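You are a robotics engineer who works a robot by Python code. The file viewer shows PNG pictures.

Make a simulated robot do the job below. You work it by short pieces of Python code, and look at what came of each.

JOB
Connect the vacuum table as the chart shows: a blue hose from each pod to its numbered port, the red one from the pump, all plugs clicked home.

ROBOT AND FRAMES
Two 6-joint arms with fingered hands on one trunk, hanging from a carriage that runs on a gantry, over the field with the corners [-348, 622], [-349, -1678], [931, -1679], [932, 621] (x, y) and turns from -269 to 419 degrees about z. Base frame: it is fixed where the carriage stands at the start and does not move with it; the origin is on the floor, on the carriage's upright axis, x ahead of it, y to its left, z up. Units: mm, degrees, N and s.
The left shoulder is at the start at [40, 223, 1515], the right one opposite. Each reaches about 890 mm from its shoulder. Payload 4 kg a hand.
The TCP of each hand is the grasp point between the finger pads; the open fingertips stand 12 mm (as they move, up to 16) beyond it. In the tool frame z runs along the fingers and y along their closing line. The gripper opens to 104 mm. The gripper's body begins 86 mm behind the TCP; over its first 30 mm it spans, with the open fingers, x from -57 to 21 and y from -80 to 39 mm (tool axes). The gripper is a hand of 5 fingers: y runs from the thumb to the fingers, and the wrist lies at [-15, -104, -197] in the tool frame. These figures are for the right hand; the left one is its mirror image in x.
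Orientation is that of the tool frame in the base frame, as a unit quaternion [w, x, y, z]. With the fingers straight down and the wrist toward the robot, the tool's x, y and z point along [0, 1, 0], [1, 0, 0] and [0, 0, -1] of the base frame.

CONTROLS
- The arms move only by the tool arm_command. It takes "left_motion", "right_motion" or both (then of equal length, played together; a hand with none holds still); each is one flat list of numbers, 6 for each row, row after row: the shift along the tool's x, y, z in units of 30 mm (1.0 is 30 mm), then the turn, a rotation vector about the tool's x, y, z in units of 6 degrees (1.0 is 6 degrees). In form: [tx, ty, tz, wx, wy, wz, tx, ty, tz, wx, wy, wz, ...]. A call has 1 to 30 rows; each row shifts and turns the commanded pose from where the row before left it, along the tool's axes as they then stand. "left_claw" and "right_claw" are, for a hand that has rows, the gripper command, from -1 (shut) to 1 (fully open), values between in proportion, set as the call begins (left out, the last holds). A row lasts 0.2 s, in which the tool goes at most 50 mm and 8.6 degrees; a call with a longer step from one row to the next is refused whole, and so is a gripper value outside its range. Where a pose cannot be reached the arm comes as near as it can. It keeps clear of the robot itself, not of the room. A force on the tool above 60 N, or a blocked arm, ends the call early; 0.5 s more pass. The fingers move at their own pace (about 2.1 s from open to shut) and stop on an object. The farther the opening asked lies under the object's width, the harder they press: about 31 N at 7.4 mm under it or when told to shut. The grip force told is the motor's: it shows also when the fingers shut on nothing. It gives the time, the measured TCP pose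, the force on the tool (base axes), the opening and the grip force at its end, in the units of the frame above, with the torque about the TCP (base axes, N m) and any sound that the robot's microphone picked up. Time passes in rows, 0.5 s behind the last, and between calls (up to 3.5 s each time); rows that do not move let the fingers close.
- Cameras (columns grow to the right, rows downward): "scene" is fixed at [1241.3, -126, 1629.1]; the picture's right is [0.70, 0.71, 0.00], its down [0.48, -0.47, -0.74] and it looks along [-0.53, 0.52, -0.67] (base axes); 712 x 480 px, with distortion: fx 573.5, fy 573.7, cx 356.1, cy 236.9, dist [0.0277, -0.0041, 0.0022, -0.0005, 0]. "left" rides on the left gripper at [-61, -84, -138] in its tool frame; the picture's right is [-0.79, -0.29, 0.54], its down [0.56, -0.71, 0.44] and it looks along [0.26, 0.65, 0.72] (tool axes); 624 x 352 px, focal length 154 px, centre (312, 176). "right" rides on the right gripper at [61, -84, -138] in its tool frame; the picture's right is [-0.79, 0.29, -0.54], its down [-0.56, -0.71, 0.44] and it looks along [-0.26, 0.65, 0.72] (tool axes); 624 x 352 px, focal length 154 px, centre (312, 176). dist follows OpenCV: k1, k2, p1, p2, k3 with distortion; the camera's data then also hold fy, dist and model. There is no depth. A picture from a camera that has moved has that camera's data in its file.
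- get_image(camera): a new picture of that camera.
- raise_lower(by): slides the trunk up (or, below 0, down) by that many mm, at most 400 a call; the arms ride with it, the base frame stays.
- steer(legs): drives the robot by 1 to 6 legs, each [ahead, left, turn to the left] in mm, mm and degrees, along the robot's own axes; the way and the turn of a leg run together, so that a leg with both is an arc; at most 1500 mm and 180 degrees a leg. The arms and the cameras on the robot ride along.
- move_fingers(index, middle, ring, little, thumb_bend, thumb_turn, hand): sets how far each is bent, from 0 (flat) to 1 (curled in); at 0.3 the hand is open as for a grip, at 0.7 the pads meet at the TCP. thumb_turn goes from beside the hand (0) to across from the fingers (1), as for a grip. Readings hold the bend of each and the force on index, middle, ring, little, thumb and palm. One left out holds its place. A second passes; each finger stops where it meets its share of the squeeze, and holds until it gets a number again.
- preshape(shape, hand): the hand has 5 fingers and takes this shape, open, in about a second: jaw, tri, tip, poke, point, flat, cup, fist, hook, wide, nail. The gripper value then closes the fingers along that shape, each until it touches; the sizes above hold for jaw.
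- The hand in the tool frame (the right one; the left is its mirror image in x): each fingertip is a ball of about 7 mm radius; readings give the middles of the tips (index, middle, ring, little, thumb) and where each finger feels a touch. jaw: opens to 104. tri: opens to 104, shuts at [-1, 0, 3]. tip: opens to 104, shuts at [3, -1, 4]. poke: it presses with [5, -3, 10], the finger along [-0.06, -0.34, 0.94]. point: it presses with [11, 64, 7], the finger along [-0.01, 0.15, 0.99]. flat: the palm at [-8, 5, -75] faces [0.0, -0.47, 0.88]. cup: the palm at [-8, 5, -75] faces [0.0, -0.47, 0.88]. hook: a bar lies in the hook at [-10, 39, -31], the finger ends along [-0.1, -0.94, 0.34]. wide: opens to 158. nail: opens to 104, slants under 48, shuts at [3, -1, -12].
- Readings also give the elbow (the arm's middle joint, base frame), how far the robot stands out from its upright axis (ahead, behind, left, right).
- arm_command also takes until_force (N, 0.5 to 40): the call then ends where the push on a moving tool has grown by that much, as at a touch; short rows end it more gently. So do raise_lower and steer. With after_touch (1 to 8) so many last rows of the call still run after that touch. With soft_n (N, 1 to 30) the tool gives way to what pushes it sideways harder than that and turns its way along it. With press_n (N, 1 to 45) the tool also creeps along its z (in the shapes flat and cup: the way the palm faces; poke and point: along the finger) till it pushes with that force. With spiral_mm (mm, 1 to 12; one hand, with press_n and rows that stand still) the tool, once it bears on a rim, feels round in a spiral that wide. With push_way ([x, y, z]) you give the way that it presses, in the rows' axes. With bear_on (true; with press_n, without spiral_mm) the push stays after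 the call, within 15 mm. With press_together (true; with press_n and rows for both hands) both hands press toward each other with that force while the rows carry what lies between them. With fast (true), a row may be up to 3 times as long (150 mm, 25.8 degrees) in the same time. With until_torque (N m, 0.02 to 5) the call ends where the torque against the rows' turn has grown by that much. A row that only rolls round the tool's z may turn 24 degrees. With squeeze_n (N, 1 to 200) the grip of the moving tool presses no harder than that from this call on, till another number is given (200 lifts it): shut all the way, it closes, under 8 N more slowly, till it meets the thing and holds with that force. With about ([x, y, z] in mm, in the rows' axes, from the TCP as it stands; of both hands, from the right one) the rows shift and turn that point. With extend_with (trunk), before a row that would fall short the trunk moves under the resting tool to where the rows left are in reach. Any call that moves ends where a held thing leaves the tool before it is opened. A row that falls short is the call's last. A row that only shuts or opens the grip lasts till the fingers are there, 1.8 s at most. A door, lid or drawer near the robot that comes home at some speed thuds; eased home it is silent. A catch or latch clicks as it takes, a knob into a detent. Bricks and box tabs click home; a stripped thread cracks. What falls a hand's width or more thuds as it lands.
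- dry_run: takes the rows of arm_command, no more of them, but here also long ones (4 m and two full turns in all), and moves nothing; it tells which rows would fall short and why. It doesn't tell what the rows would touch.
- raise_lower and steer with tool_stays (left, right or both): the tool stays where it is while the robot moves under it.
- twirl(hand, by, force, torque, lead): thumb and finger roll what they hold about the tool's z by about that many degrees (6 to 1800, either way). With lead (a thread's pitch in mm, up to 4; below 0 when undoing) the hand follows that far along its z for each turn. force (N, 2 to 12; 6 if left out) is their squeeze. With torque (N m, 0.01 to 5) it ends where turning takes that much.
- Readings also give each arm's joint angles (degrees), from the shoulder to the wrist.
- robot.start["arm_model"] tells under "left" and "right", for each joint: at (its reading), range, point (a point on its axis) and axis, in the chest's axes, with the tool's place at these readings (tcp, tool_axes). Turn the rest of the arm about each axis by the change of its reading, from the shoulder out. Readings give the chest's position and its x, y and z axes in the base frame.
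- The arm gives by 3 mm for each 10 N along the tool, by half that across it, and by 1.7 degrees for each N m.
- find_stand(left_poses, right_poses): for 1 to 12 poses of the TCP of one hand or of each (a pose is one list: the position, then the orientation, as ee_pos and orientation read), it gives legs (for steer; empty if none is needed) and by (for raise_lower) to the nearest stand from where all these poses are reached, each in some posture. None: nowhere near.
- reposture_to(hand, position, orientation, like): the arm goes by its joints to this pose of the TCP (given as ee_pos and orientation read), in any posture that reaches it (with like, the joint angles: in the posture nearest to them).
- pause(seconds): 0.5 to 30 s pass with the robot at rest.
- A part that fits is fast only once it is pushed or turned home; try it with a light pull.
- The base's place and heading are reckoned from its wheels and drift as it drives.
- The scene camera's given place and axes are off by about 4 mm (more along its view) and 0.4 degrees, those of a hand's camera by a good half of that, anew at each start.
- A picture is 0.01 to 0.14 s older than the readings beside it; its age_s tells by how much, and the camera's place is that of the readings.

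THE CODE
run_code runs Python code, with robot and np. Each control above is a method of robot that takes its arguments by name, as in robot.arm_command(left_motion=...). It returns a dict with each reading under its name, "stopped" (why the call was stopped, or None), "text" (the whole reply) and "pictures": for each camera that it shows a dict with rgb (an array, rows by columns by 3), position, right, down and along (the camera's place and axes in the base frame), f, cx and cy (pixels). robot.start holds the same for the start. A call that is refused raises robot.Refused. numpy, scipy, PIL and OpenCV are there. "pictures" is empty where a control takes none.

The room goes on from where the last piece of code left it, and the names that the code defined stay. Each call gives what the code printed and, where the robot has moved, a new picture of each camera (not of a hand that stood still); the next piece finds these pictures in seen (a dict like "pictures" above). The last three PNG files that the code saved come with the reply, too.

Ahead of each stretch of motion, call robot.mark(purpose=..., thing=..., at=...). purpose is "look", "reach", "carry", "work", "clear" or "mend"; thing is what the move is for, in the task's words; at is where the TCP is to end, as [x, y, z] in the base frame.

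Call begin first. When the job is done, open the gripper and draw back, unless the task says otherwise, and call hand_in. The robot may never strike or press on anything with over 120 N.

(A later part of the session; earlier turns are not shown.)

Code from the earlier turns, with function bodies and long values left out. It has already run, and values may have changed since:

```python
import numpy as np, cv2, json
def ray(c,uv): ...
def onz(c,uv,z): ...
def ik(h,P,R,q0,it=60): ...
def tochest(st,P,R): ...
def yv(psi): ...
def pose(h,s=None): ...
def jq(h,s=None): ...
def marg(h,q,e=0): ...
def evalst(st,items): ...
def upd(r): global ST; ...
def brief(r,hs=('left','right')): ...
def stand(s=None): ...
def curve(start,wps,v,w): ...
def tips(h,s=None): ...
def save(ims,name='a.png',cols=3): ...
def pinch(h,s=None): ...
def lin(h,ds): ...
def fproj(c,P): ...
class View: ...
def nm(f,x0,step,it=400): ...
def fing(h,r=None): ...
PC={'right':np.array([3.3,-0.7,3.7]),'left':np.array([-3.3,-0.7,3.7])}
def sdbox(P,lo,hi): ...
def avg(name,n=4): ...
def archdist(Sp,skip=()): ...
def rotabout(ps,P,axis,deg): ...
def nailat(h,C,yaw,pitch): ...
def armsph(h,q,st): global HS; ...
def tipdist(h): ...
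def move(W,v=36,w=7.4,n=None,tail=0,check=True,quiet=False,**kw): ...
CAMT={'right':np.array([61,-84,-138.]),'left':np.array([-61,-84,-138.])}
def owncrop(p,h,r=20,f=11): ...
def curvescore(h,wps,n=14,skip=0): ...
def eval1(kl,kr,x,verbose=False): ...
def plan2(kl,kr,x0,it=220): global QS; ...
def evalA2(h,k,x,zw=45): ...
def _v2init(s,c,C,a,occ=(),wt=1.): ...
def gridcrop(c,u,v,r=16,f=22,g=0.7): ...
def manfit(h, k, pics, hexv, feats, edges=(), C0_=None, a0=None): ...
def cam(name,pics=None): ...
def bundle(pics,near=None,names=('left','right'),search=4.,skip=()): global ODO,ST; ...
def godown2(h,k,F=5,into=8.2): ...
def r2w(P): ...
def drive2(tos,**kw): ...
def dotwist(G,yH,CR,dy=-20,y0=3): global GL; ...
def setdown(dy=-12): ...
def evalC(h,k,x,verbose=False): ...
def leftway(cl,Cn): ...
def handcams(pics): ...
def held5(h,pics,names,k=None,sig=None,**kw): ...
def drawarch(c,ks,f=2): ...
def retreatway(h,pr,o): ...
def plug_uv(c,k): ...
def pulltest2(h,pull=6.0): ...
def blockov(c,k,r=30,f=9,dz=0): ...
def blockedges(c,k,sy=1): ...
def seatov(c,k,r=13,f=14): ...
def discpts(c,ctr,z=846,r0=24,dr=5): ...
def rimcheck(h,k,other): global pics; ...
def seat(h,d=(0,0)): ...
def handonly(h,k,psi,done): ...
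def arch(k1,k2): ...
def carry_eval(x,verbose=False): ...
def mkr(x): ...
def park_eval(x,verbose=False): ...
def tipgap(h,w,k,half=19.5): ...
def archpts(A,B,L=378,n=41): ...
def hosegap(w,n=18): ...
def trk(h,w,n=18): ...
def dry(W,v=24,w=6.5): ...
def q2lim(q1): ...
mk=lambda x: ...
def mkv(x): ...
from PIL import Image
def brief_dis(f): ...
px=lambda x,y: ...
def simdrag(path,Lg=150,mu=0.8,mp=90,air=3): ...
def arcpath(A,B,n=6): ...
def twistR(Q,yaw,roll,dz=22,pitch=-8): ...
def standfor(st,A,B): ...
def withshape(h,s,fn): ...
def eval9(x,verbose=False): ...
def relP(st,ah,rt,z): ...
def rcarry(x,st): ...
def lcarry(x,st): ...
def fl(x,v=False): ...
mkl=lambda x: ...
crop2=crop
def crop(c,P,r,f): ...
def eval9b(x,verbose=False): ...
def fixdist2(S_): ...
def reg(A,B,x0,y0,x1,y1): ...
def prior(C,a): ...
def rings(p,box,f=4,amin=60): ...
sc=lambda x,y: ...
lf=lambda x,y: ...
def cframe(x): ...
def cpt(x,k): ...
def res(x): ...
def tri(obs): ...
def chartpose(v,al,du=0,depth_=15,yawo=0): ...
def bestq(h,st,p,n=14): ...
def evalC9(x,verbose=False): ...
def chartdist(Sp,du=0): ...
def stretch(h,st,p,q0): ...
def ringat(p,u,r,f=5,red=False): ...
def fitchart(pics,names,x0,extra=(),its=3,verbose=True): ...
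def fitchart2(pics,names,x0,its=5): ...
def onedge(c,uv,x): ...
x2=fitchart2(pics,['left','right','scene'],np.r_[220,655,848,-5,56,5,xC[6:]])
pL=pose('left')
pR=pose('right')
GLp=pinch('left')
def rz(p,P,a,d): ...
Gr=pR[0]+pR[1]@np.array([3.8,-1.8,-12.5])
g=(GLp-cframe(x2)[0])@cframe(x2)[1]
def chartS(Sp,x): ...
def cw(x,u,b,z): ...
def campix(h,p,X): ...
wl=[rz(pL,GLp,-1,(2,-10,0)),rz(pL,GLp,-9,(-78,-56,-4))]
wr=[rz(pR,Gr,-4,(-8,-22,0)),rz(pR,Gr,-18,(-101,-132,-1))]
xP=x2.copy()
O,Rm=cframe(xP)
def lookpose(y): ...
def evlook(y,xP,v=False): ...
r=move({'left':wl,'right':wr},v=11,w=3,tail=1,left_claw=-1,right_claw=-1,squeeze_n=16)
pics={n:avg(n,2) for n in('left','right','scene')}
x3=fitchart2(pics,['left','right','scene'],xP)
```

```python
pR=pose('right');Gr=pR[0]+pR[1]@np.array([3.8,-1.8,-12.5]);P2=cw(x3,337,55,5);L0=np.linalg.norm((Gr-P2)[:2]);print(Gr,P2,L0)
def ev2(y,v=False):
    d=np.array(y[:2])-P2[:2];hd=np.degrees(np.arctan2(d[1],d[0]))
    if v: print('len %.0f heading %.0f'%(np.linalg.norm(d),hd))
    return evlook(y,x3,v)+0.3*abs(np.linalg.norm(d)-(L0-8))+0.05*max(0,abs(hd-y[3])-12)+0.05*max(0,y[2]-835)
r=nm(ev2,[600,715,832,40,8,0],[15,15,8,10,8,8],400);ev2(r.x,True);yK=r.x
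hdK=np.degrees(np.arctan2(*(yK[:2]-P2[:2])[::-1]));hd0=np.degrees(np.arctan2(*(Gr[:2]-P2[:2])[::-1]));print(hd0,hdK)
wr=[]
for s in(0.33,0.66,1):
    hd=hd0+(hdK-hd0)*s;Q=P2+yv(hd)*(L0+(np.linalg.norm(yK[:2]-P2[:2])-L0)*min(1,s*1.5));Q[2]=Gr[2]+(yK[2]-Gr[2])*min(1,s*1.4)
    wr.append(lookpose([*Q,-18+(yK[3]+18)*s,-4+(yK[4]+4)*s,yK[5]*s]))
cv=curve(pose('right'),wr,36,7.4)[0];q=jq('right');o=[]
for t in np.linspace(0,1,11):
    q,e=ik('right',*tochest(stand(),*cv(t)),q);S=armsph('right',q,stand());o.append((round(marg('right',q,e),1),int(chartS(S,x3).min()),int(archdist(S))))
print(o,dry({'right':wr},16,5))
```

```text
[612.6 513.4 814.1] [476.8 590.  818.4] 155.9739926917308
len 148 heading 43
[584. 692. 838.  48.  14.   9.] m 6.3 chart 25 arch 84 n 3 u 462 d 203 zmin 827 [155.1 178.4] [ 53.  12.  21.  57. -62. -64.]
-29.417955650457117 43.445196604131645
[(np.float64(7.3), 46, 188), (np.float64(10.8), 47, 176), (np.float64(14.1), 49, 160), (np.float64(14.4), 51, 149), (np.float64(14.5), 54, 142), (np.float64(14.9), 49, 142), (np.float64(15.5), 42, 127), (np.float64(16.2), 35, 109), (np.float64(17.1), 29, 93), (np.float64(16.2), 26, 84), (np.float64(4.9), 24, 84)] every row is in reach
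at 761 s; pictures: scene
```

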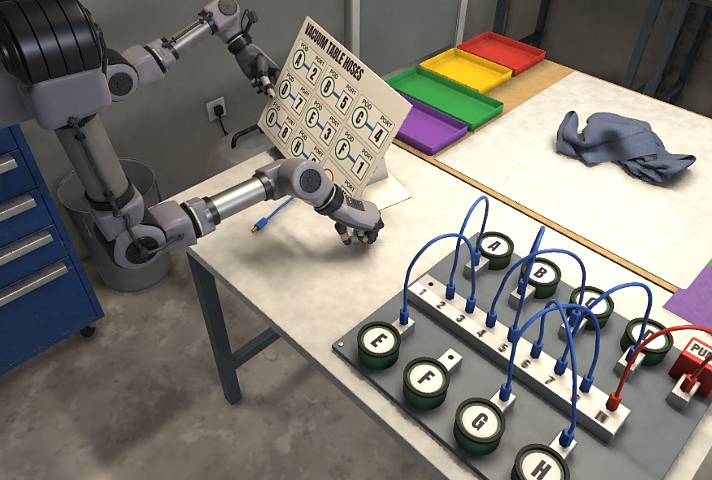

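```python
robot.mark(purpose='mend',thing='blue hose for pod F: lead it round to the chart\'s back to see where it is caught',at=[float(x) for x in wr[-1][0]])
r=move({'right':wr},v=16,w=5,tail=1);print('dist R %.1f'%tipdist('right'),r['left_contact_force'])
pics={n:avg(n,5) for n in('left','right','scene')}
im=crop2(pics['right'],60,70,340,290,4);Image.fromarray((255*(im/255.)**0.7).astype('uint8')).save('s1.png')
x4=fitchart2(pics,['left','scene'],x3)
```

```text
t 765.8 stopped: None | base [262.7, 72.6, 84.2] chest [261.4, 73.7, 1331.2]
  right pos [583.3, 692.8, 826.3] F [0.8, 0.2, -0.1] M [0.04, -0.02, 0.02] w 8.5 grip 16.1 ff [14.4, 0.0, 0.0, 0.1, 14.5, 0.0] q [ 51.6  11.8  23.7  56.7 -63.  -62.1]
   > left_touch: [[-4.7, 1.7, 4.5], -, -, -, [-1.0, -1.7, 1.7]]
   > right_touch: [[6.0, 6.3, -11.7], -, -, -, [2.4, -7.4, -13.3]]
   > right joints allow a turn about the tool's z of: [110.0, 0.0]
dist R 23.5 [-0.5, 1.4, -1.1]
chart [138.5 603.3 844.3  -7.3  60.    5.4] rms 1.46 BR [554.3 550.1 804.8] lA lB lC lD lE sA sB sC sD sE sF sP
at 772 s; pictures: scene, right, s1.png
```

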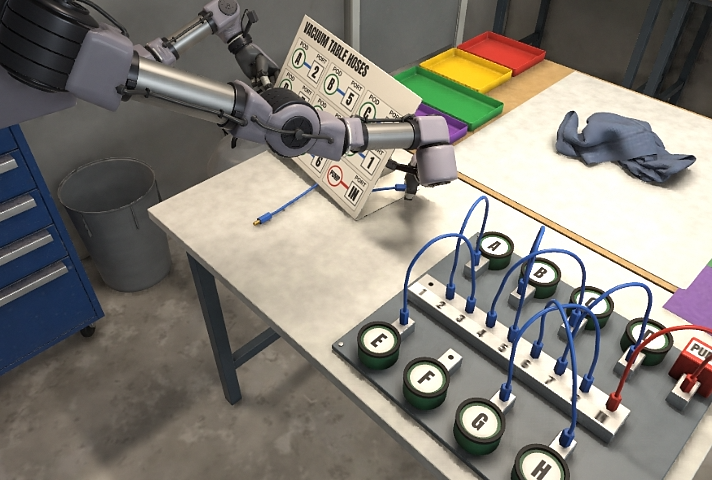

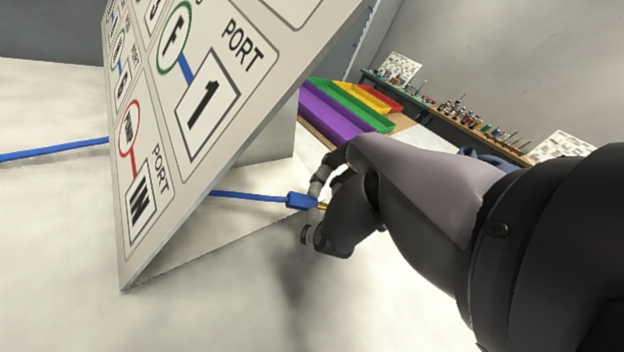

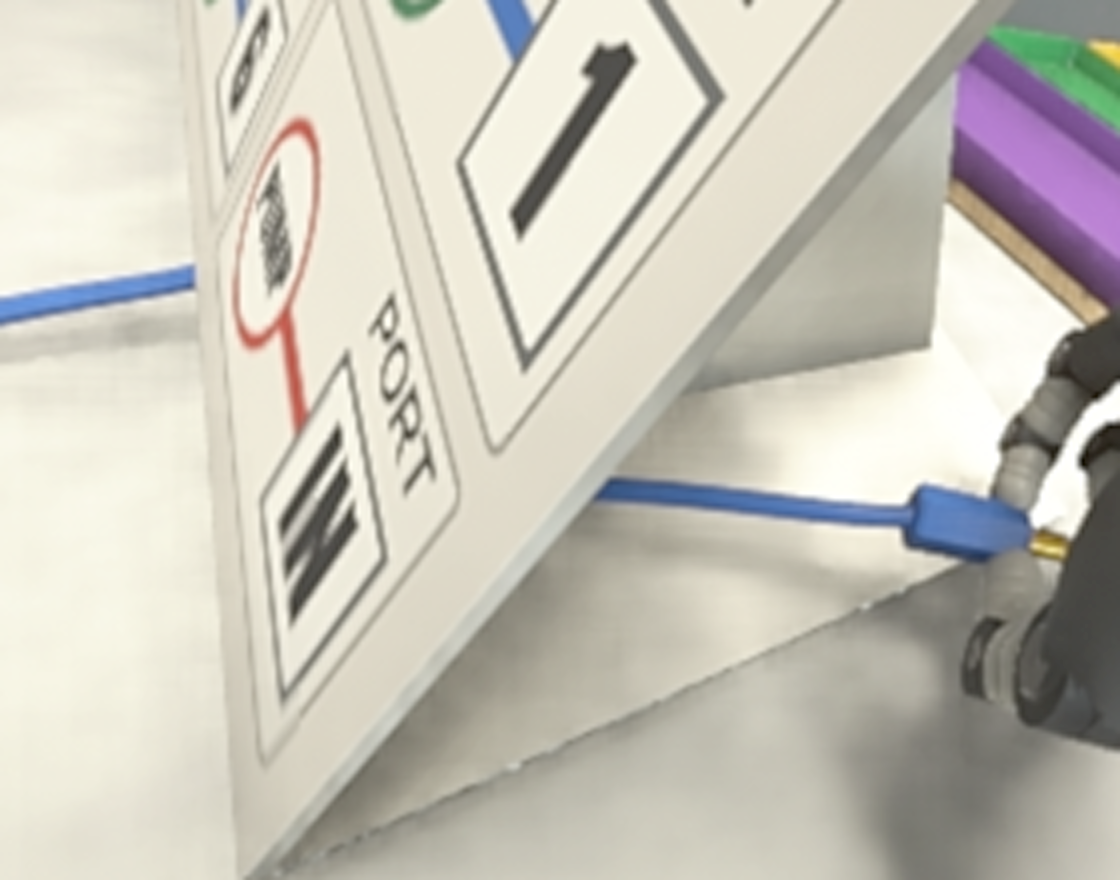

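```python
x4=fitchart2(pics,['left','right','scene'],x4);c=cam('right',pics)
def cF(x,X):
    O,Rm=cframe(x);D=np.array(X)-O;return np.array([D@Rm[:,0],D@(Rm[:,1]*0.5-Rm[:,2]*0.866),D@(Rm[:,1]*0.866+Rm[:,2]*0.5)])
def onfoot(c,uv,x,z=0):
    o,d=ray(c,np.array(uv,float));a=cF(x,o);b=cF(x,o+d)-a;return a+b*(z-a[2])/b[2]
px=lambda x,y:(60+(x+.5)/4-.5,70+(y+.5)/4-.5)
print('cam',cF(x4,c['position']),'pinch',cF(x4,tips('right')[[0,4]].mean(0)))
for nm_,uv in(('rib rear',px(930,346)),('rib base',px(690,392)),('foot edge',px(870,605)),('foot edge',px(300,862)),('corner',px(245,880)),('shadow',px(600,520)),('shadow',px(800,565))): print(nm_,onfoot(c,uv,x4,0))
for z in(3,10,17,24): print('hose z',z,onfoot(c,px(600,489),x4,z),onfoot(c,px(905,517),x4,z))
cs_=cam('scene',pics);Image.fromarray(crop2(pics['scene'],240,150,430,240,7)).save('s1.png')
print('fold',onedge(c,np.array(px(196,276)),x4),onedge(cs_,np.array([317,185.]),x4))
```

```text
chart [138.5 603.6 843.9  -7.2  60.2   5.4] rms 1.59 BR [554.4 550.8 804.1] lA lB lC lD lE rE rF rH rP sA sB sC sD sE sF sP 
cam [466.   51.2 163.1] pinch [431.  141.7  35.9]
rib rear [338.9 181.6   0. ]
rib base [340.  94.   0.]
foot edge [423.  113.9   0. ]
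foot edge [422.6   7.    0. ]
corner [421.6   0.9   0. ]
shadow [374.5  62.1   0. ]
shadow [404.8 101.6   0. ]
hose z 3 [367.5  64.    3. ] [403.5 134.6   3. ]
hose z 10 [371.8  63.5  10. ] [406.3 131.   10. ]
hose z 17 [376.1  62.9  17. ] [409.  127.3  17. ]
hose z 24 [380.4  62.3  24. ] [411.7 123.7  24. ]
fold (np.float64(277.0), array([412.1, 568.9, 817.7]), np.float64(0.2712125839077075)) (np.float64(278.0), array([413.1, 568.8, 817.6]), np.float64(0.5447308794420742))
at 772 s; pictures: s1.png
```

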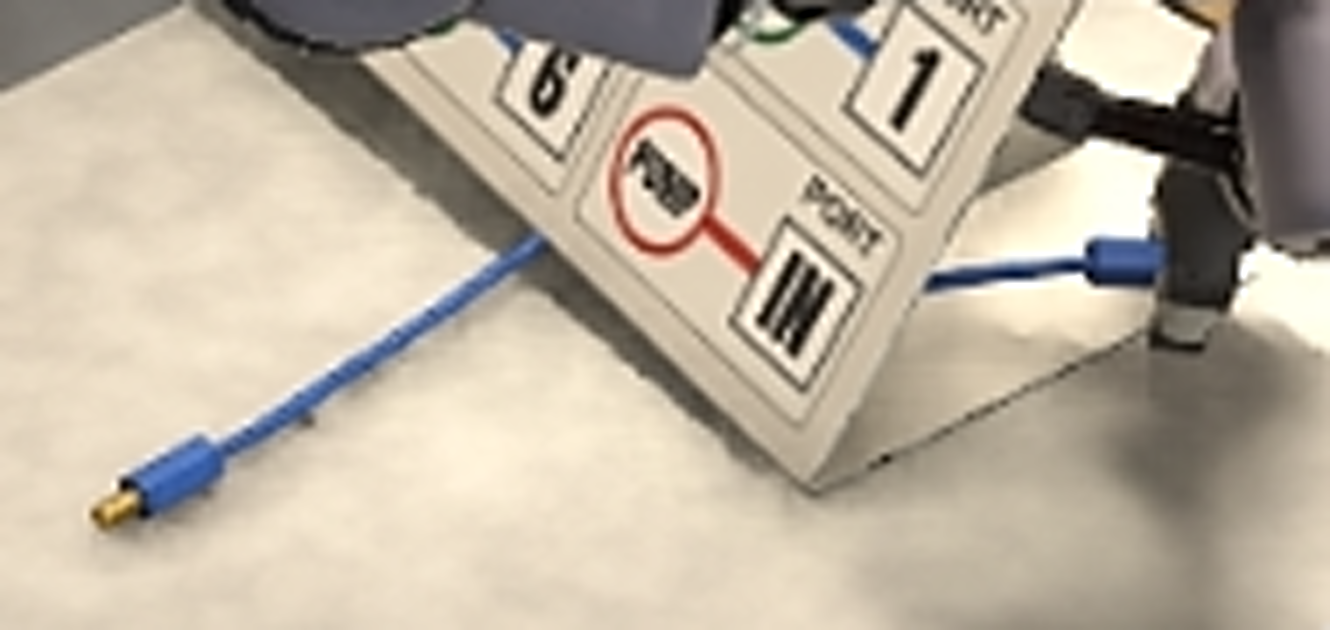

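```python
cl_=cam('left',pics);Image.fromarray(crop2(pics['left'],350,220,450,340,8)).save('s1.png')
sp=lambda x,y:np.array([240+(x+.5)/7-.5,150+(y+.5)/7-.5])
Lc=onz(cs_,sp(172,476),807.5)+[1.5,-1.5,0];print('left plug',Lc,cF(x4,Lc),'tip',onz(cs_,sp(96,517),806))
print('dist to fold crossing %.0f'%np.linalg.norm(Lc-[412.6,568.8,815]))
# rear hose by two views
for uvs in(sp(928,282),sp(1010,272),sp(1088,262)):
    o,d=ray(cs_,uvs);o=o+[1.5,-1.5,0];ts=np.linspace(900,1500,3000);X=o+ts[:,None]*d/np.linalg.norm(d);U=fproj(c,X)
    A,B=np.array(px(600,489)),np.array(px(905,517));n_=np.array([-(B-A)[1],(B-A)[0]]);n_/=np.linalg.norm(n_);i=np.abs((U-A)@n_).argmin();print(cF(x4,X[i]),U[i])
```

```text
left plug [411.5 411.  807.5] [ 297.2 -156.7   -7.9] tip [407.6 384.2 806. ]
dist to fold crossing 158
[389.3  73.   29.3] [226.2 193.4]
[403.2  95.7  32.7] [258.  196.3]
[416.5 117.2  36.4] [285.8 198.9]
at 772 s; pictures: s1.png
```

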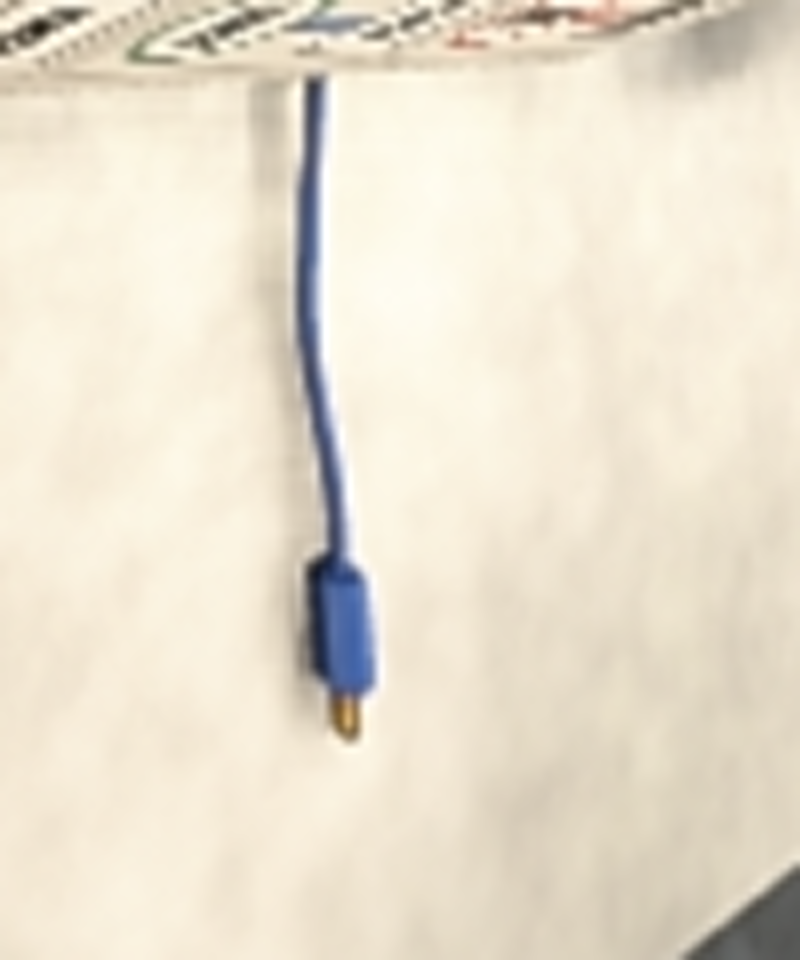

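```python
pR=pose('right');Gr=pR[0]+pR[1]@np.array([3.8,-1.8,-12.5]);print(Gr)
def evl(y,x,v=False,held=True):
    p=lookpose(y);m,q=evalst(stand(),[('right',[p],jq('right'))]);S=armsph('right',q[0],stand());ch=chartS(S,x).min();cp=p[0]+p[1]@CAMT['right'];f_=cF(x,cp)
    T=np.array([339,30,6.]);nn=lambda F:-0.866*F[1]+0.5*F[2]+4;s=(421-T[0])/(f_[0]-T[0]) if f_[0]>421 else 1;vis=-nn(T+(f_-T)*s)
    uv=campix('right',p,cw(x,*T));d=np.linalg.norm(T-f_);zmin=(S[:,2]-S[:,3]).min();st_=stretch('right',stand(),p,q[0]) if v else 0
    if v: print(np.round(y),'m %.1f chart %.0f arch %.0f vis %.0f d %.0f zmin %.0f'%(m,ch,archdist(S),vis,d,zmin),np.round(f_),uv,np.round(q[0]),st_)
    c=-min(m,5)+0.3*max(0,22-ch)+0.3*max(0,35-archdist(S))+0.3*max(0,14-vis)+0.02*d+0.05*max(0,50-uv[0])+0.05*max(0,30-uv[1])+0.05*max(0,uv[1]-320)+0.1*max(0,uv[0]-260)+0.3*max(0,818-zmin)+0.01*(abs(y[4])+abs(y[5]))
    if held: c+=0.3*abs(np.linalg.norm(cF(x,y[:3])[:2]-[339,30])-143)+0.05*max(0,abs(y[3]-48)-20)+0.05*max(0,abs(y[4]-5)-15)
    return c
for y0,hl_ in(([584,692,830,60,0,-20],True),([600,660,830,60,10,-30],True),([620,720,840,60,10,-10],False),([640,700,840,50,30,-20],False)):
    r=nm(lambda y:evl(y,x4,False,hl_),y0,[15,15,8,10,10,10],350);print(hl_,'%.1f'%r.fun,end=' ');evl(r.x,x4,True,hl_)
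```

```text
[585.1 689.7 839. ]
True 5.0 [568. 703. 837.  99. -34.   1.] m 7.9 chart 22 arch 91 vis 4 d 197 zmin 827 [513.  46.  97.] [260.   71.7] [  49.   12.   26.   69.  -69. -132.] -6
True 23.9 [600. 671. 831.  56.  12. -22.] m -1.2 chart 5 arch 189 vis -28 d 198 zmin 884 [424.  73. 179.] [188.4 117.7] [ 70.   3.   2.  18. -55. -55.] -6
False 4.9 [640. 721. 843.  51.  -5.  13.] m 7.7 chart 56 arch 51 vis -4 d 217 zmin 830 [506.  54. 142.] [49.8 80. ] [ 50.  15.  25.  66. -53. -81.] 0
False 4.6 [641. 716. 832.  51.  -6.  13.] m 8.0 chart 49 arch 52 vis -3 d 209 zmin 818 [507.  48. 129.] [53.1 60.7] [ 48.  15.  26.  67. -52. -82.] 0
at 772 s; pictures: none, as the robot has not moved
```

```python
pL=pose('left');GLp=pinch('left');O4,R4=cframe(x4);eB=np.cross([0,0,1.],yv(x4[3]));BR=cpt(x4,'BR').copy();BR[2]=801
wl=[rotabout(pL,BR,eB,-4.4)];print(wl[0][0]-pL[0])
x5=x4.copy();x5[5]-=4.4;x5[:3]=rotabout((O4,R4),BR,eB,-4.4)[0];P2=cw(x5,339,30,4);GL5=wl[0][0]+wl[0][1]@PC['left'];hdT=np.degrees(np.arctan2(*(P2-GL5)[1::-1]));print(P2,GL5,hdT)
pR=pose('right');Gr=pR[0]+pR[1]@np.array([3.8,-1.8,-12.5]);hd0=np.degrees(np.arctan2(*(Gr-P2)[1::-1]));L0=np.linalg.norm((Gr-P2)[:2]);print(hd0,L0)
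wr=[]
for s in(0.33,0.66,1):
    hd=hd0+(hdT-hd0)*s;Q=P2+yv(hd)*(L0+1*s);Q[2]=Gr[2]+(816-Gr[2])*s**1.5
    wr.append(lookpose([*Q,yK[3]+(hdT-yK[3])*s,yK[4]+(3-yK[4])*s,yK[5]*(1-s)]))
cv=curve(pose('right'),wr,36,7.4)[0];q=jq('right');o=[]
for t in np.linspace(0,1,9):
    q,e=ik('right',*tochest(stand(),*cv(t)),q);S=armsph('right',q,stand());o.append((round(marg('right',q,e),1),int(chartS(S,x4).min())))
print(o,wr[-1][0],dry({'right':wr,'left':wl},16,5))
```

```text
[ -8.2   1.  -31. ]
[476.6 590.9 809.6] [160.8 649.  894.7] -10.425138725463993
42.30467750599476 146.68627970087664
[(np.float64(8.6), 27), (np.float64(16.4), 28), (np.float64(16.9), 32), (np.float64(16.0), 38), (np.float64(15.4), 45), (np.float64(14.9), 48), (np.float64(14.8), 46), (np.float64(14.9), 47), (np.float64(13.0), 50)] [625.5 565.  803.4] every row is in reach
at 772 s; pictures: scene
```

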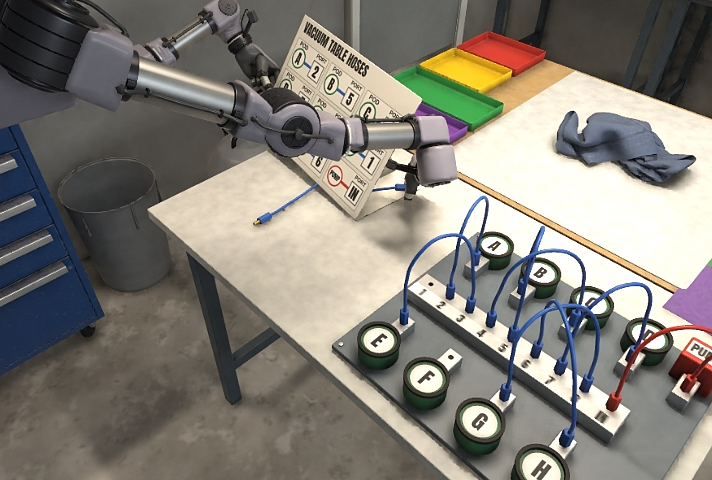

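```python
robot.mark(purpose='mend',thing='blue hose for pod F: line it up with the chart\'s fold',at=[float(x) for x in wr[-1][0]])
r=move({'right':wr,'left':wl},v=18,w=5.5,tail=1,left_claw=-1,right_claw=-1,squeeze_n=26);print('dist R %.1f'%tipdist('right'));fing('right');fing('left')
pics={n:avg(n,2) for n in('left','right','scene')}
x5=fitchart2(pics,['left','right','scene'],x5);save([owncrop(pics,'right',r=30,f=10)])
```

```text
t 775.5 stopped: None | base [262.7, 72.6, 84.2] chest [261.4, 73.7, 1331.2]
  right pos [624.7, 567.6, 803.6] F [1.0, -0.1, 1.1] M [0.0, 0.01, 0.0] w 8.5 grip 25.2 ff [25.1, 0.0, 0.1, 0.0, 25.1, 0.1] q [  5.8   2.2  88.2  -9.6 -55.8  25.1]
  left pos [156.0, 650.7, 891.7] F [-1.6, 0.0, -0.7] M [-0.07, 0.07, 0.08] w 0.3 grip 25.7 ff [25.5, 0.0, 0.1, 0.1, 24.6, 0.0] q [ 27.4   8.7  73.   51.4 -87.3  40.7]
   > left_touch: [[-5.2, 2.0, 4.0], -, -, -, [-0.6, 0.3, 2.2]]
   > right_touch: [[6.2, 5.7, -12.1], -, -, -, [2.1, -8.2, -13.6]]
   > left joints allow a turn about the tool's z of: [60.0, -70.0]
   > right joints allow a turn about the tool's z of: [140.0, -140.0]
dist R 20.8
right tips [  7.1   8.2 -12.2] [  0.  -11.3 -13.9] bend [0.74, 1.0, 1.0, 1.0, 0.5, 1.0] ff [25.1, 0.0, 0.1, 0.0, 25.1, 0.1] w 8.5 grip 25.2 ['right_touch: [[6.2, 5.7, -12.1], -, -, -, [2.1, -8.2, -13.6]]']
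left tips [-6.9  4.7  2.7] [ 0.1 -5.2  2. ] bend [0.71, 1.0, 1.0, 1.0, 0.72, 1.0] ff [25.5, 0.0, 0.1, 0.1, 24.6, 0.0] w 0.3 grip 25.7 ['left_touch: [[-5.2, 2.0, 4.0], -, -, -, [-0.6, 0.3, 2.2]]']
chart [136.  604.2 811.7  -8.3  59.6   0.8] rms 1.56 BR [552.6 543.2 805.5] lA lB lC lD lE rP sA sB sC sD sE sF sH
at 775 s; pictures: scene, right, left, a.png
```

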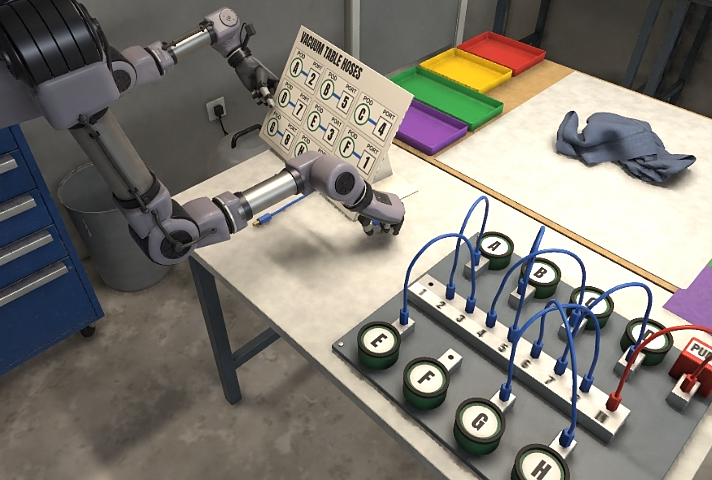

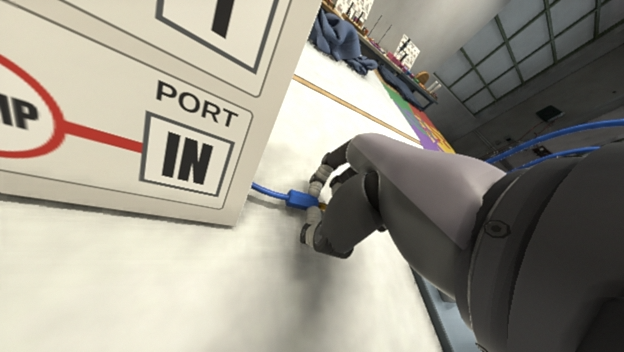

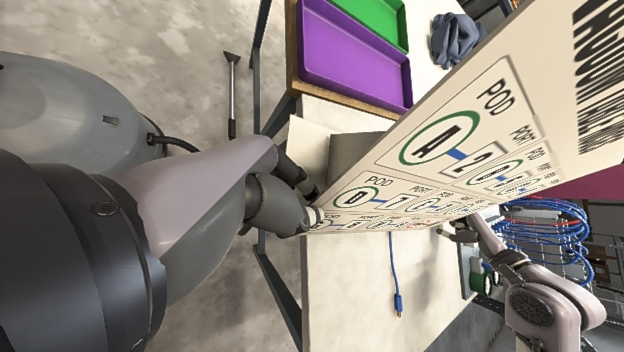

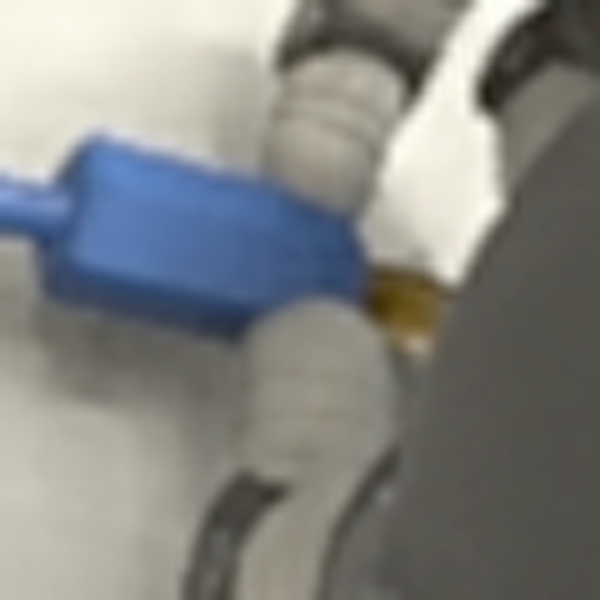

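```python
ref2={n:pics[n] for n in pics};e_=yv(-10.4)
robot.mark(purpose='work',thing='blue hose for pod F: pull it out of the chart\'s foot',at=[float(x) for x in pose('right')[0]+e_*72])
r=upd(robot.arm_command(right_motion=lin('right',[e_*1.5]+[e_*3]*23+[(0,0,0)]*2),right_claw=-1,squeeze_n=31,until_force=17));brief(r,['left','right']);print('dist R %.1f'%tipdist('right'))
pics={n:r['pictures'][n] if n in r['pictures'] else avg(n,1) for n in('left','right','scene')}
save([owncrop(pics,'right',r=30,f=10)])
```

```text
t 778.4 stopped: stopped in row 12 (right hand): the force on the tool changed by as much as was asked; the commanded pose now lies on the row's line, as far along as the tool got | base [262.7, 72.6, 84.2] chest [261.4, 73.6, 1331.2]
  left pos [169.1, 645.9, 889.8] F [7.7, -1.5, -2.6] M [-0.1, 0.07, 0.06] w 0.0 grip 25.8 ff [22.4, 0.0, 0.1, 0.1, 20.7, 0.1] q [ 26.9   7.4  73.4  50.7 -87.2  41. ]
  right pos [647.2, 565.0, 803.4] F [-7.4, 1.2, -0.6] M [-0.03, -0.07, -0.03] w 7.2 grip 31.6 ff [29.1, 0.0, 0.0, 0.0, 28.5, 0.0] q [  5.5   5.5  88.1  -6.3 -55.5  24.9]
   > left_touch: [[-5.4, 1.8, 4.1], -, -, -, [-0.5, 0.1, 2.2]]
   > right_touch: [[5.3, 5.6, -12.3], -, -, -, [1.2, -7.7, -12.6]]
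   > right joints allow a turn about the tool's z of: [140.0, -140.0]
   > stopped in row 12 (right hand): the force on the tool changed by as much as was asked; the commanded pose now lies on the row's line, as far along as the tool got
dist R 20.8
at 780 s; pictures: scene, right, left, a.png
```

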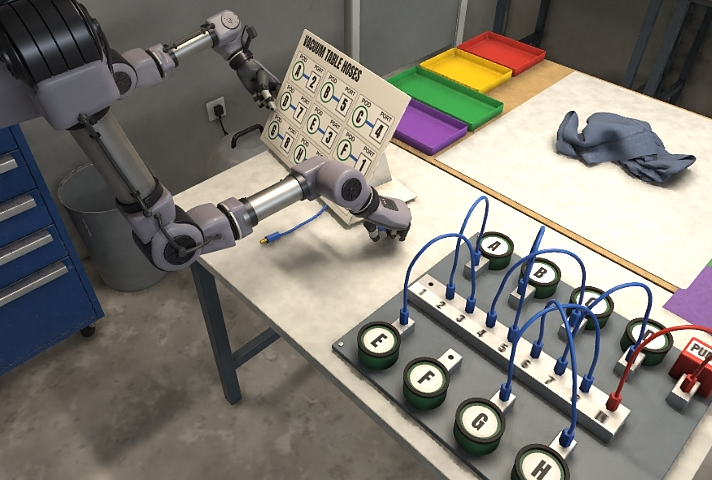

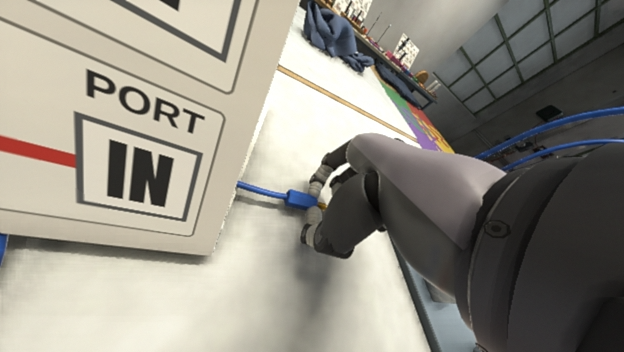

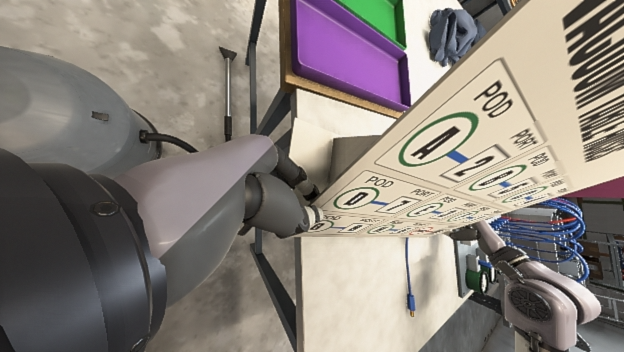

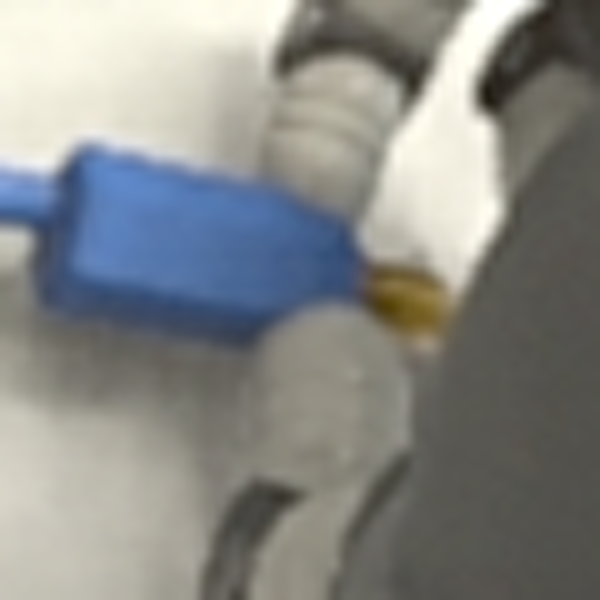

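```python
def state(x0,uvfold=None,uvplug=None):
    global pics
    pics={n:avg(n,2) for n in('left','right','scene')};x=fitchart2(pics,['left','right','scene'],x0)
    print('right pinch in chart frame',cF(x,tips('right')[[0,4]].mean(0)),'left pinch',cF(x,pinch('left')))
    Image.fromarray(np.hstack([crop2(pics['left'],370,210,490,330,5),crop2(pics['scene'],250,150,370,270,5)])).save('s1.png');return x
print('before',cF(x5,np.array([624.7,567.6,803.6])+pose('right')[1]@np.array([3.8,-1.8,-12.5])))
x6=state(np.r_[146,598,812,-10.5,58,0,x5[6:]])
for n,uv in(('left',(407,238)),('right',(3,237)),('scene',(325,208))): print(n,onedge(cam(n,pics),np.array(uv,float),x6))
```

```text
before [485.3  33.2  11.9]
chart [150.3 602.9 805.2 -11.1  60.5  -1.1] rms 2.36 BR [563.5 521.8 813.2] lA lB lC lD lE rP sA sB sC sD sE sF sH 
right pinch in chart frame [491.9  57.2   1.6] left pinch [16.6 47.1 85.1]
left (np.float64(334.0), array([478. , 538.6, 811.6]), np.float64(1.8507666741217366))
right (np.float64(335.0), array([479. , 538.4, 811.6]), np.float64(9.24098413480216))
scene (np.float64(337.0), array([481. , 538. , 811.6]), np.float64(3.5069871439867306))
at 781 s; pictures: s1.png
```

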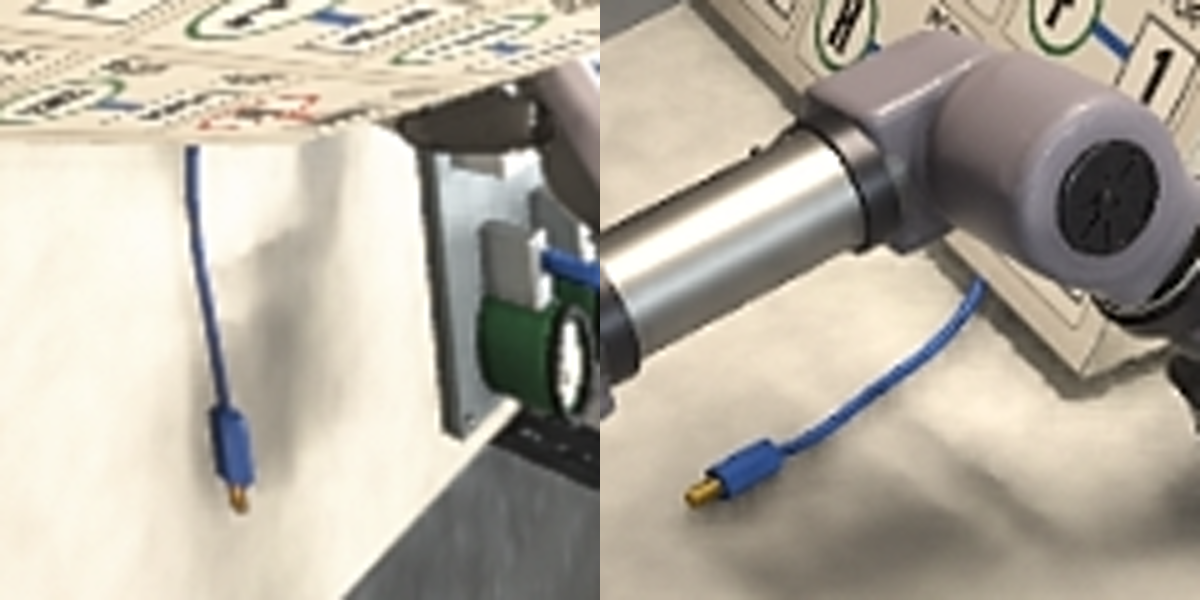

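```python
def trace(name,pts):
    c=cam(name,pics);return c,[np.array(p,float) for p in pts]
cs_=cam('scene',pics);cl_=cam('left',pics)
sp=lambda x,y:np.array([250+(x-600+.5)/5-.5,150+(y+.5)/5-.5]);lp=lambda x,y:np.array([370+(x+.5)/5-.5,210+(y+.5)/5-.5])
Lline=np.array([lp(191,147),lp(192,190),lp(198,245),lp(207,310),lp(216,360),lp(223,405),lp(232,445),lp(240,510)])
Ld=np.vstack([np.linspace(a,b,30) for a,b in zip(Lline[:-1],Lline[1:])]);out=[]
for uv in(sp(979,283),sp(965,315),sp(935,347),sp(890,378),sp(835,418),sp(785,450),sp(743,470),sp(688,500)):
    o,d=ray(cs_,uv);o=o+[1.5,-1.5,0];zs=np.linspace(798,830,65);X=np.array([o+d*(z-o[2])/d[2] for z in zs]);U=fproj(cl_,X);e=np.linalg.norm(U[:,None]-Ld[None],axis=2).min(1);i=e.argmin();out.append(X[i]);print(np.round(X[i]),np.round(cF(x6,X[i])),'%.1f'%e[i])
out=np.array(out);print('length to plug centre',np.linalg.norm(np.diff(out[:-1],axis=0),axis=1).sum())
im=crop2(pics['right'],0,150,330,300,4);Image.fromarray((255*(im/255.)**0.8).astype('uint8')).save('s1.png')
```

```text
[481. 532. 812.] [338.  -6.  -0.] 0.2
[489. 516. 806.] [349. -20.  -5.] 0.1
[493. 494. 804.] [357. -41.  -8.] 0.2
[495. 465. 804.] [365. -69.  -8.] 0.2
[499. 431. 804.] [ 375. -102.   -7.] 0.1
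[501. 401. 806.] [ 383. -130.   -5.] 0.2
[501. 379. 809.] [ 387. -153.   -2.] 0.2
[501. 350. 810.] [ 393. -181.   -1.] 0.2
length to plug centre 156.6554113364933
at 781 s; pictures: s1.png
```

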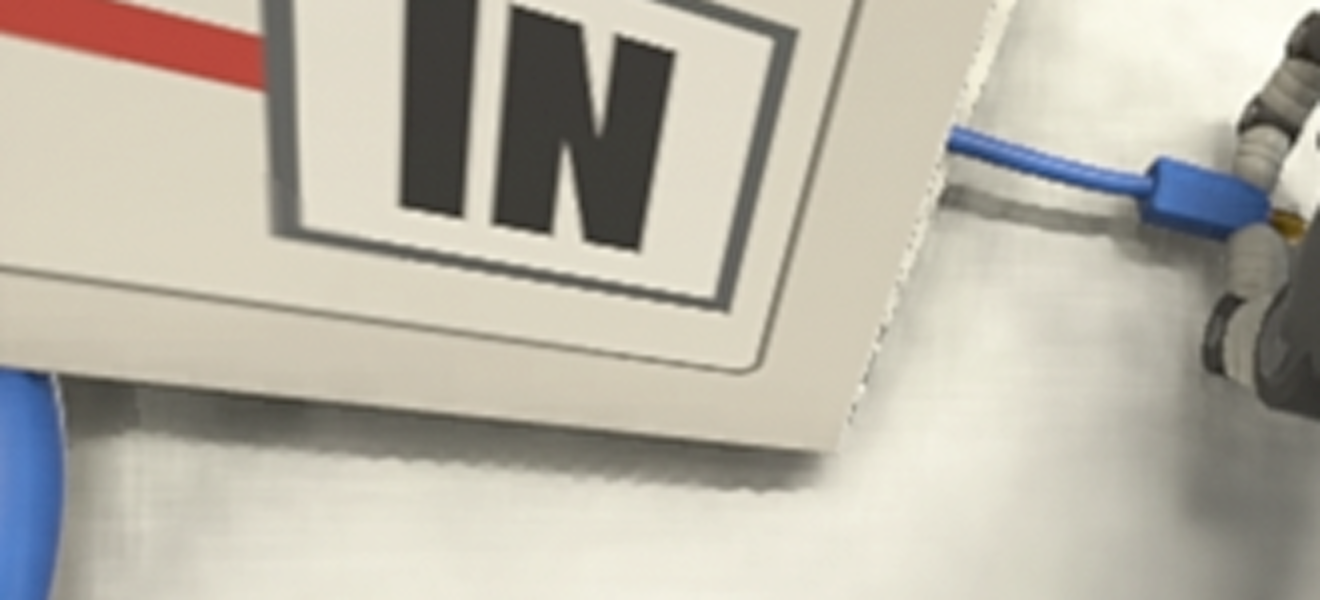

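```python
e_=yv(-10.0);rows=lin('right',[e_*1.5]+[e_*2.5]*24+[(0,0,0)]*2)
robot.mark(purpose='work',thing='blue hose for pod F: pull it out of the chart\'s foot',at=[float(x) for x in pose('right')[0]+e_*60])
r=upd(robot.arm_command(right_motion=rows,left_motion=[0.]*len(rows),right_claw=-1,left_claw=-1,squeeze_n=31,until_force=18));brief(r,['left','right']);print('dist R %.1f'%tipdist('right'),[l for l in r['text'].split('\n') if 'heard' in l or 'left the' in l])
x7=state(x6);save([owncrop(pics,'right',r=30,f=10)])
```

```text
t 784.3 stopped: stopped in row 17 (right hand): the held thing left the tool; the commanded pose is now the measured one | base [262.7, 72.6, 84.2] chest [261.2, 73.7, 1331.2]
  left pos [164.1, 647.3, 891.3] F [-0.1, 0.4, -1.1] M [-0.13, 0.09, 0.13] w 0.0 grip 30.8 ff [29.8, 0.0, 0.0, 0.0, 28.7, 0.0] q [ 27.1   7.8  73.2  50.8 -87.3  41.1]
  right pos [684.0, 557.3, 803.7] F [-0.3, -0.1, 0.6] M [0.0, 0.02, -0.01] w 0.1 grip 27.6 ff [0.1, 0.0, 0.0, 0.0, 0.2, 0.0] q [  5.1  11.3  87.6  -0.5 -54.6  24.8]
   > left_touch: [[-4.8, 2.5, 3.4], -, -, -, [0.7, 0.9, 1.5]]
   > left joints allow a turn about the tool's z of: [60.0, -70.0]
   > right joints allow a turn about the tool's z of: [130.0, -120.0]
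   > stopped in row 17 (right hand): the held thing left the tool; the commanded pose is now the measured one
dist R 8.8 ['stopped in row 17 (right hand): the held thing left the tool; the commanded pose is now the measured one']
chart [146.4 602.2 807.5  -8.8  60.1   0.2] rms 1.34 BR [562.5 537.6 806.3] lA lB lC lD lE sA sB sC sD sE sF sG sH 
right pinch in chart frame [534.4  36.5  10.8] left pinch [15.2 47.9 84.9]
at 784 s; pictures: scene, right, left, s1.png, a.png
```

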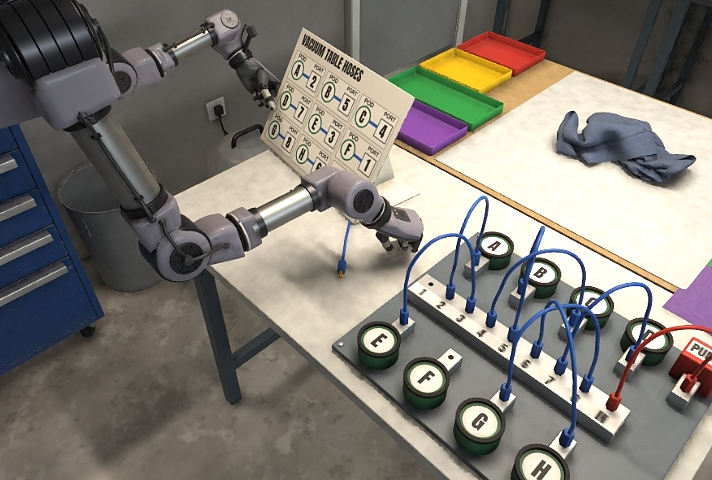

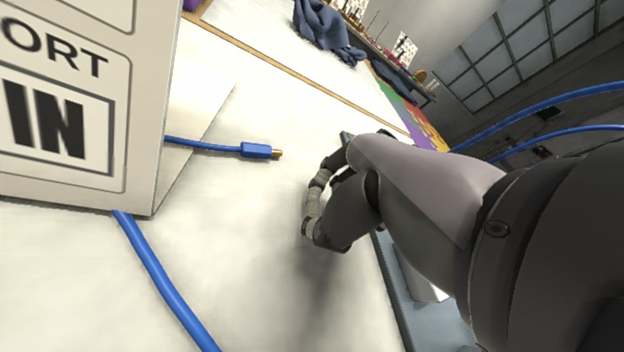

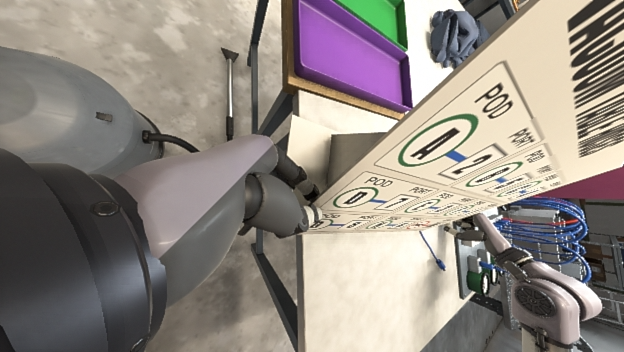

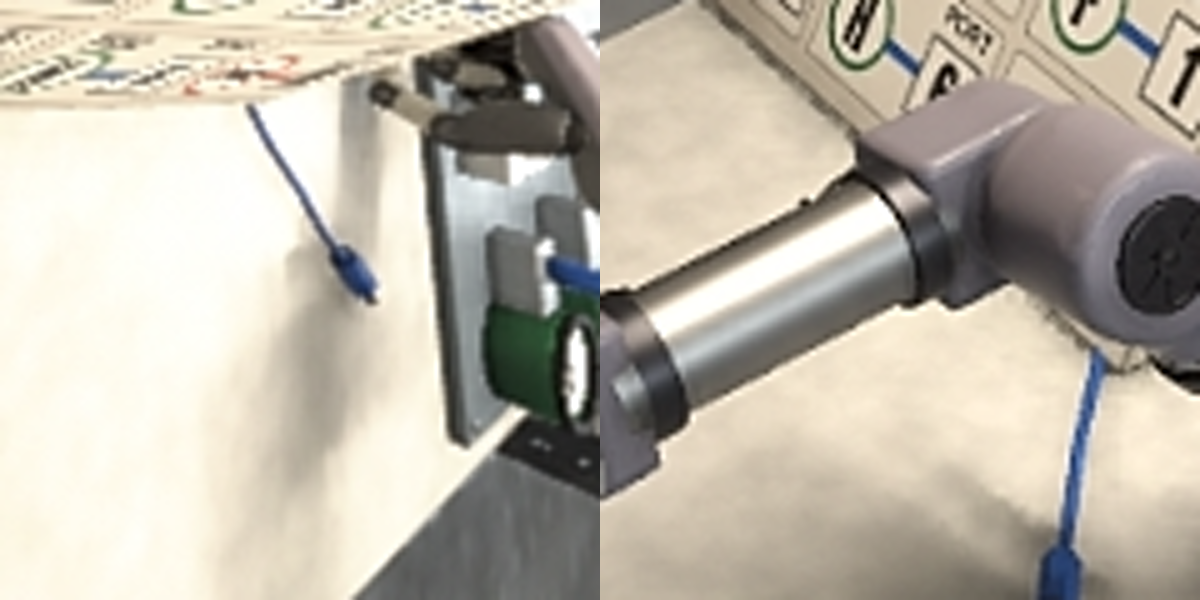

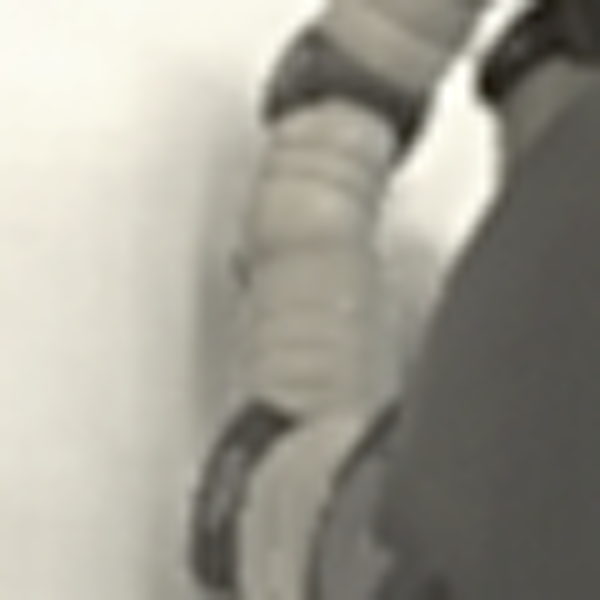

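```python
c=cam('right',pics)
im=crop2(pics['right'],40,60,320,352,4);Image.fromarray((255*(im/255.)**0.9).astype('uint8')).save('s1.png')
for uv,z in(((121,213),803.5),((137,243),803.5),((165,290),803.5),((190,326),803.5),((210,350),803.5)): print('front',np.round(cF(x7,onz(c,np.array(uv,float),z))))
for uv,z in(((166,139),807),((195,144),807),((240,149),807),((258,151),807),((282,154),807)): X=onz(c,np.array(uv,float),z);print('rear',np.round(cF(x7,X)),np.round(X))
print('corner',cF(x7,onz(c,np.array([151.,216]),805)),'foot corner',cF(x7,onz(c,np.array([235.,86]),802)))
X=onz(cam('scene',pics),np.array([342.,266]),807)+[1.5,-1.5,0];print('left plug',X,cF(x7,X))
```

```text
front [407.   1.  -3.]
front [422. -15.  -3.]
front [446. -38.  -3.]
front [464. -54.  -3.]
front [478. -65.  -3.]
rear [402.  63.   0.] [553. 602. 807.]
rear [421.  67.   1.] [572. 604. 807.]
rear [455.  79.   1.] [608. 610. 807.]
rear [473.  84.   1.] [626. 613. 807.]
rear [499.  93.   1.] [654. 617. 807.]
corner [421.1   1.3  -1.3] foot corner [421.4 186.   -4.7]
left plug [641.8 429.9 807. ] [516.  -94.3   1.1]
at 784 s; pictures: s1.png
```

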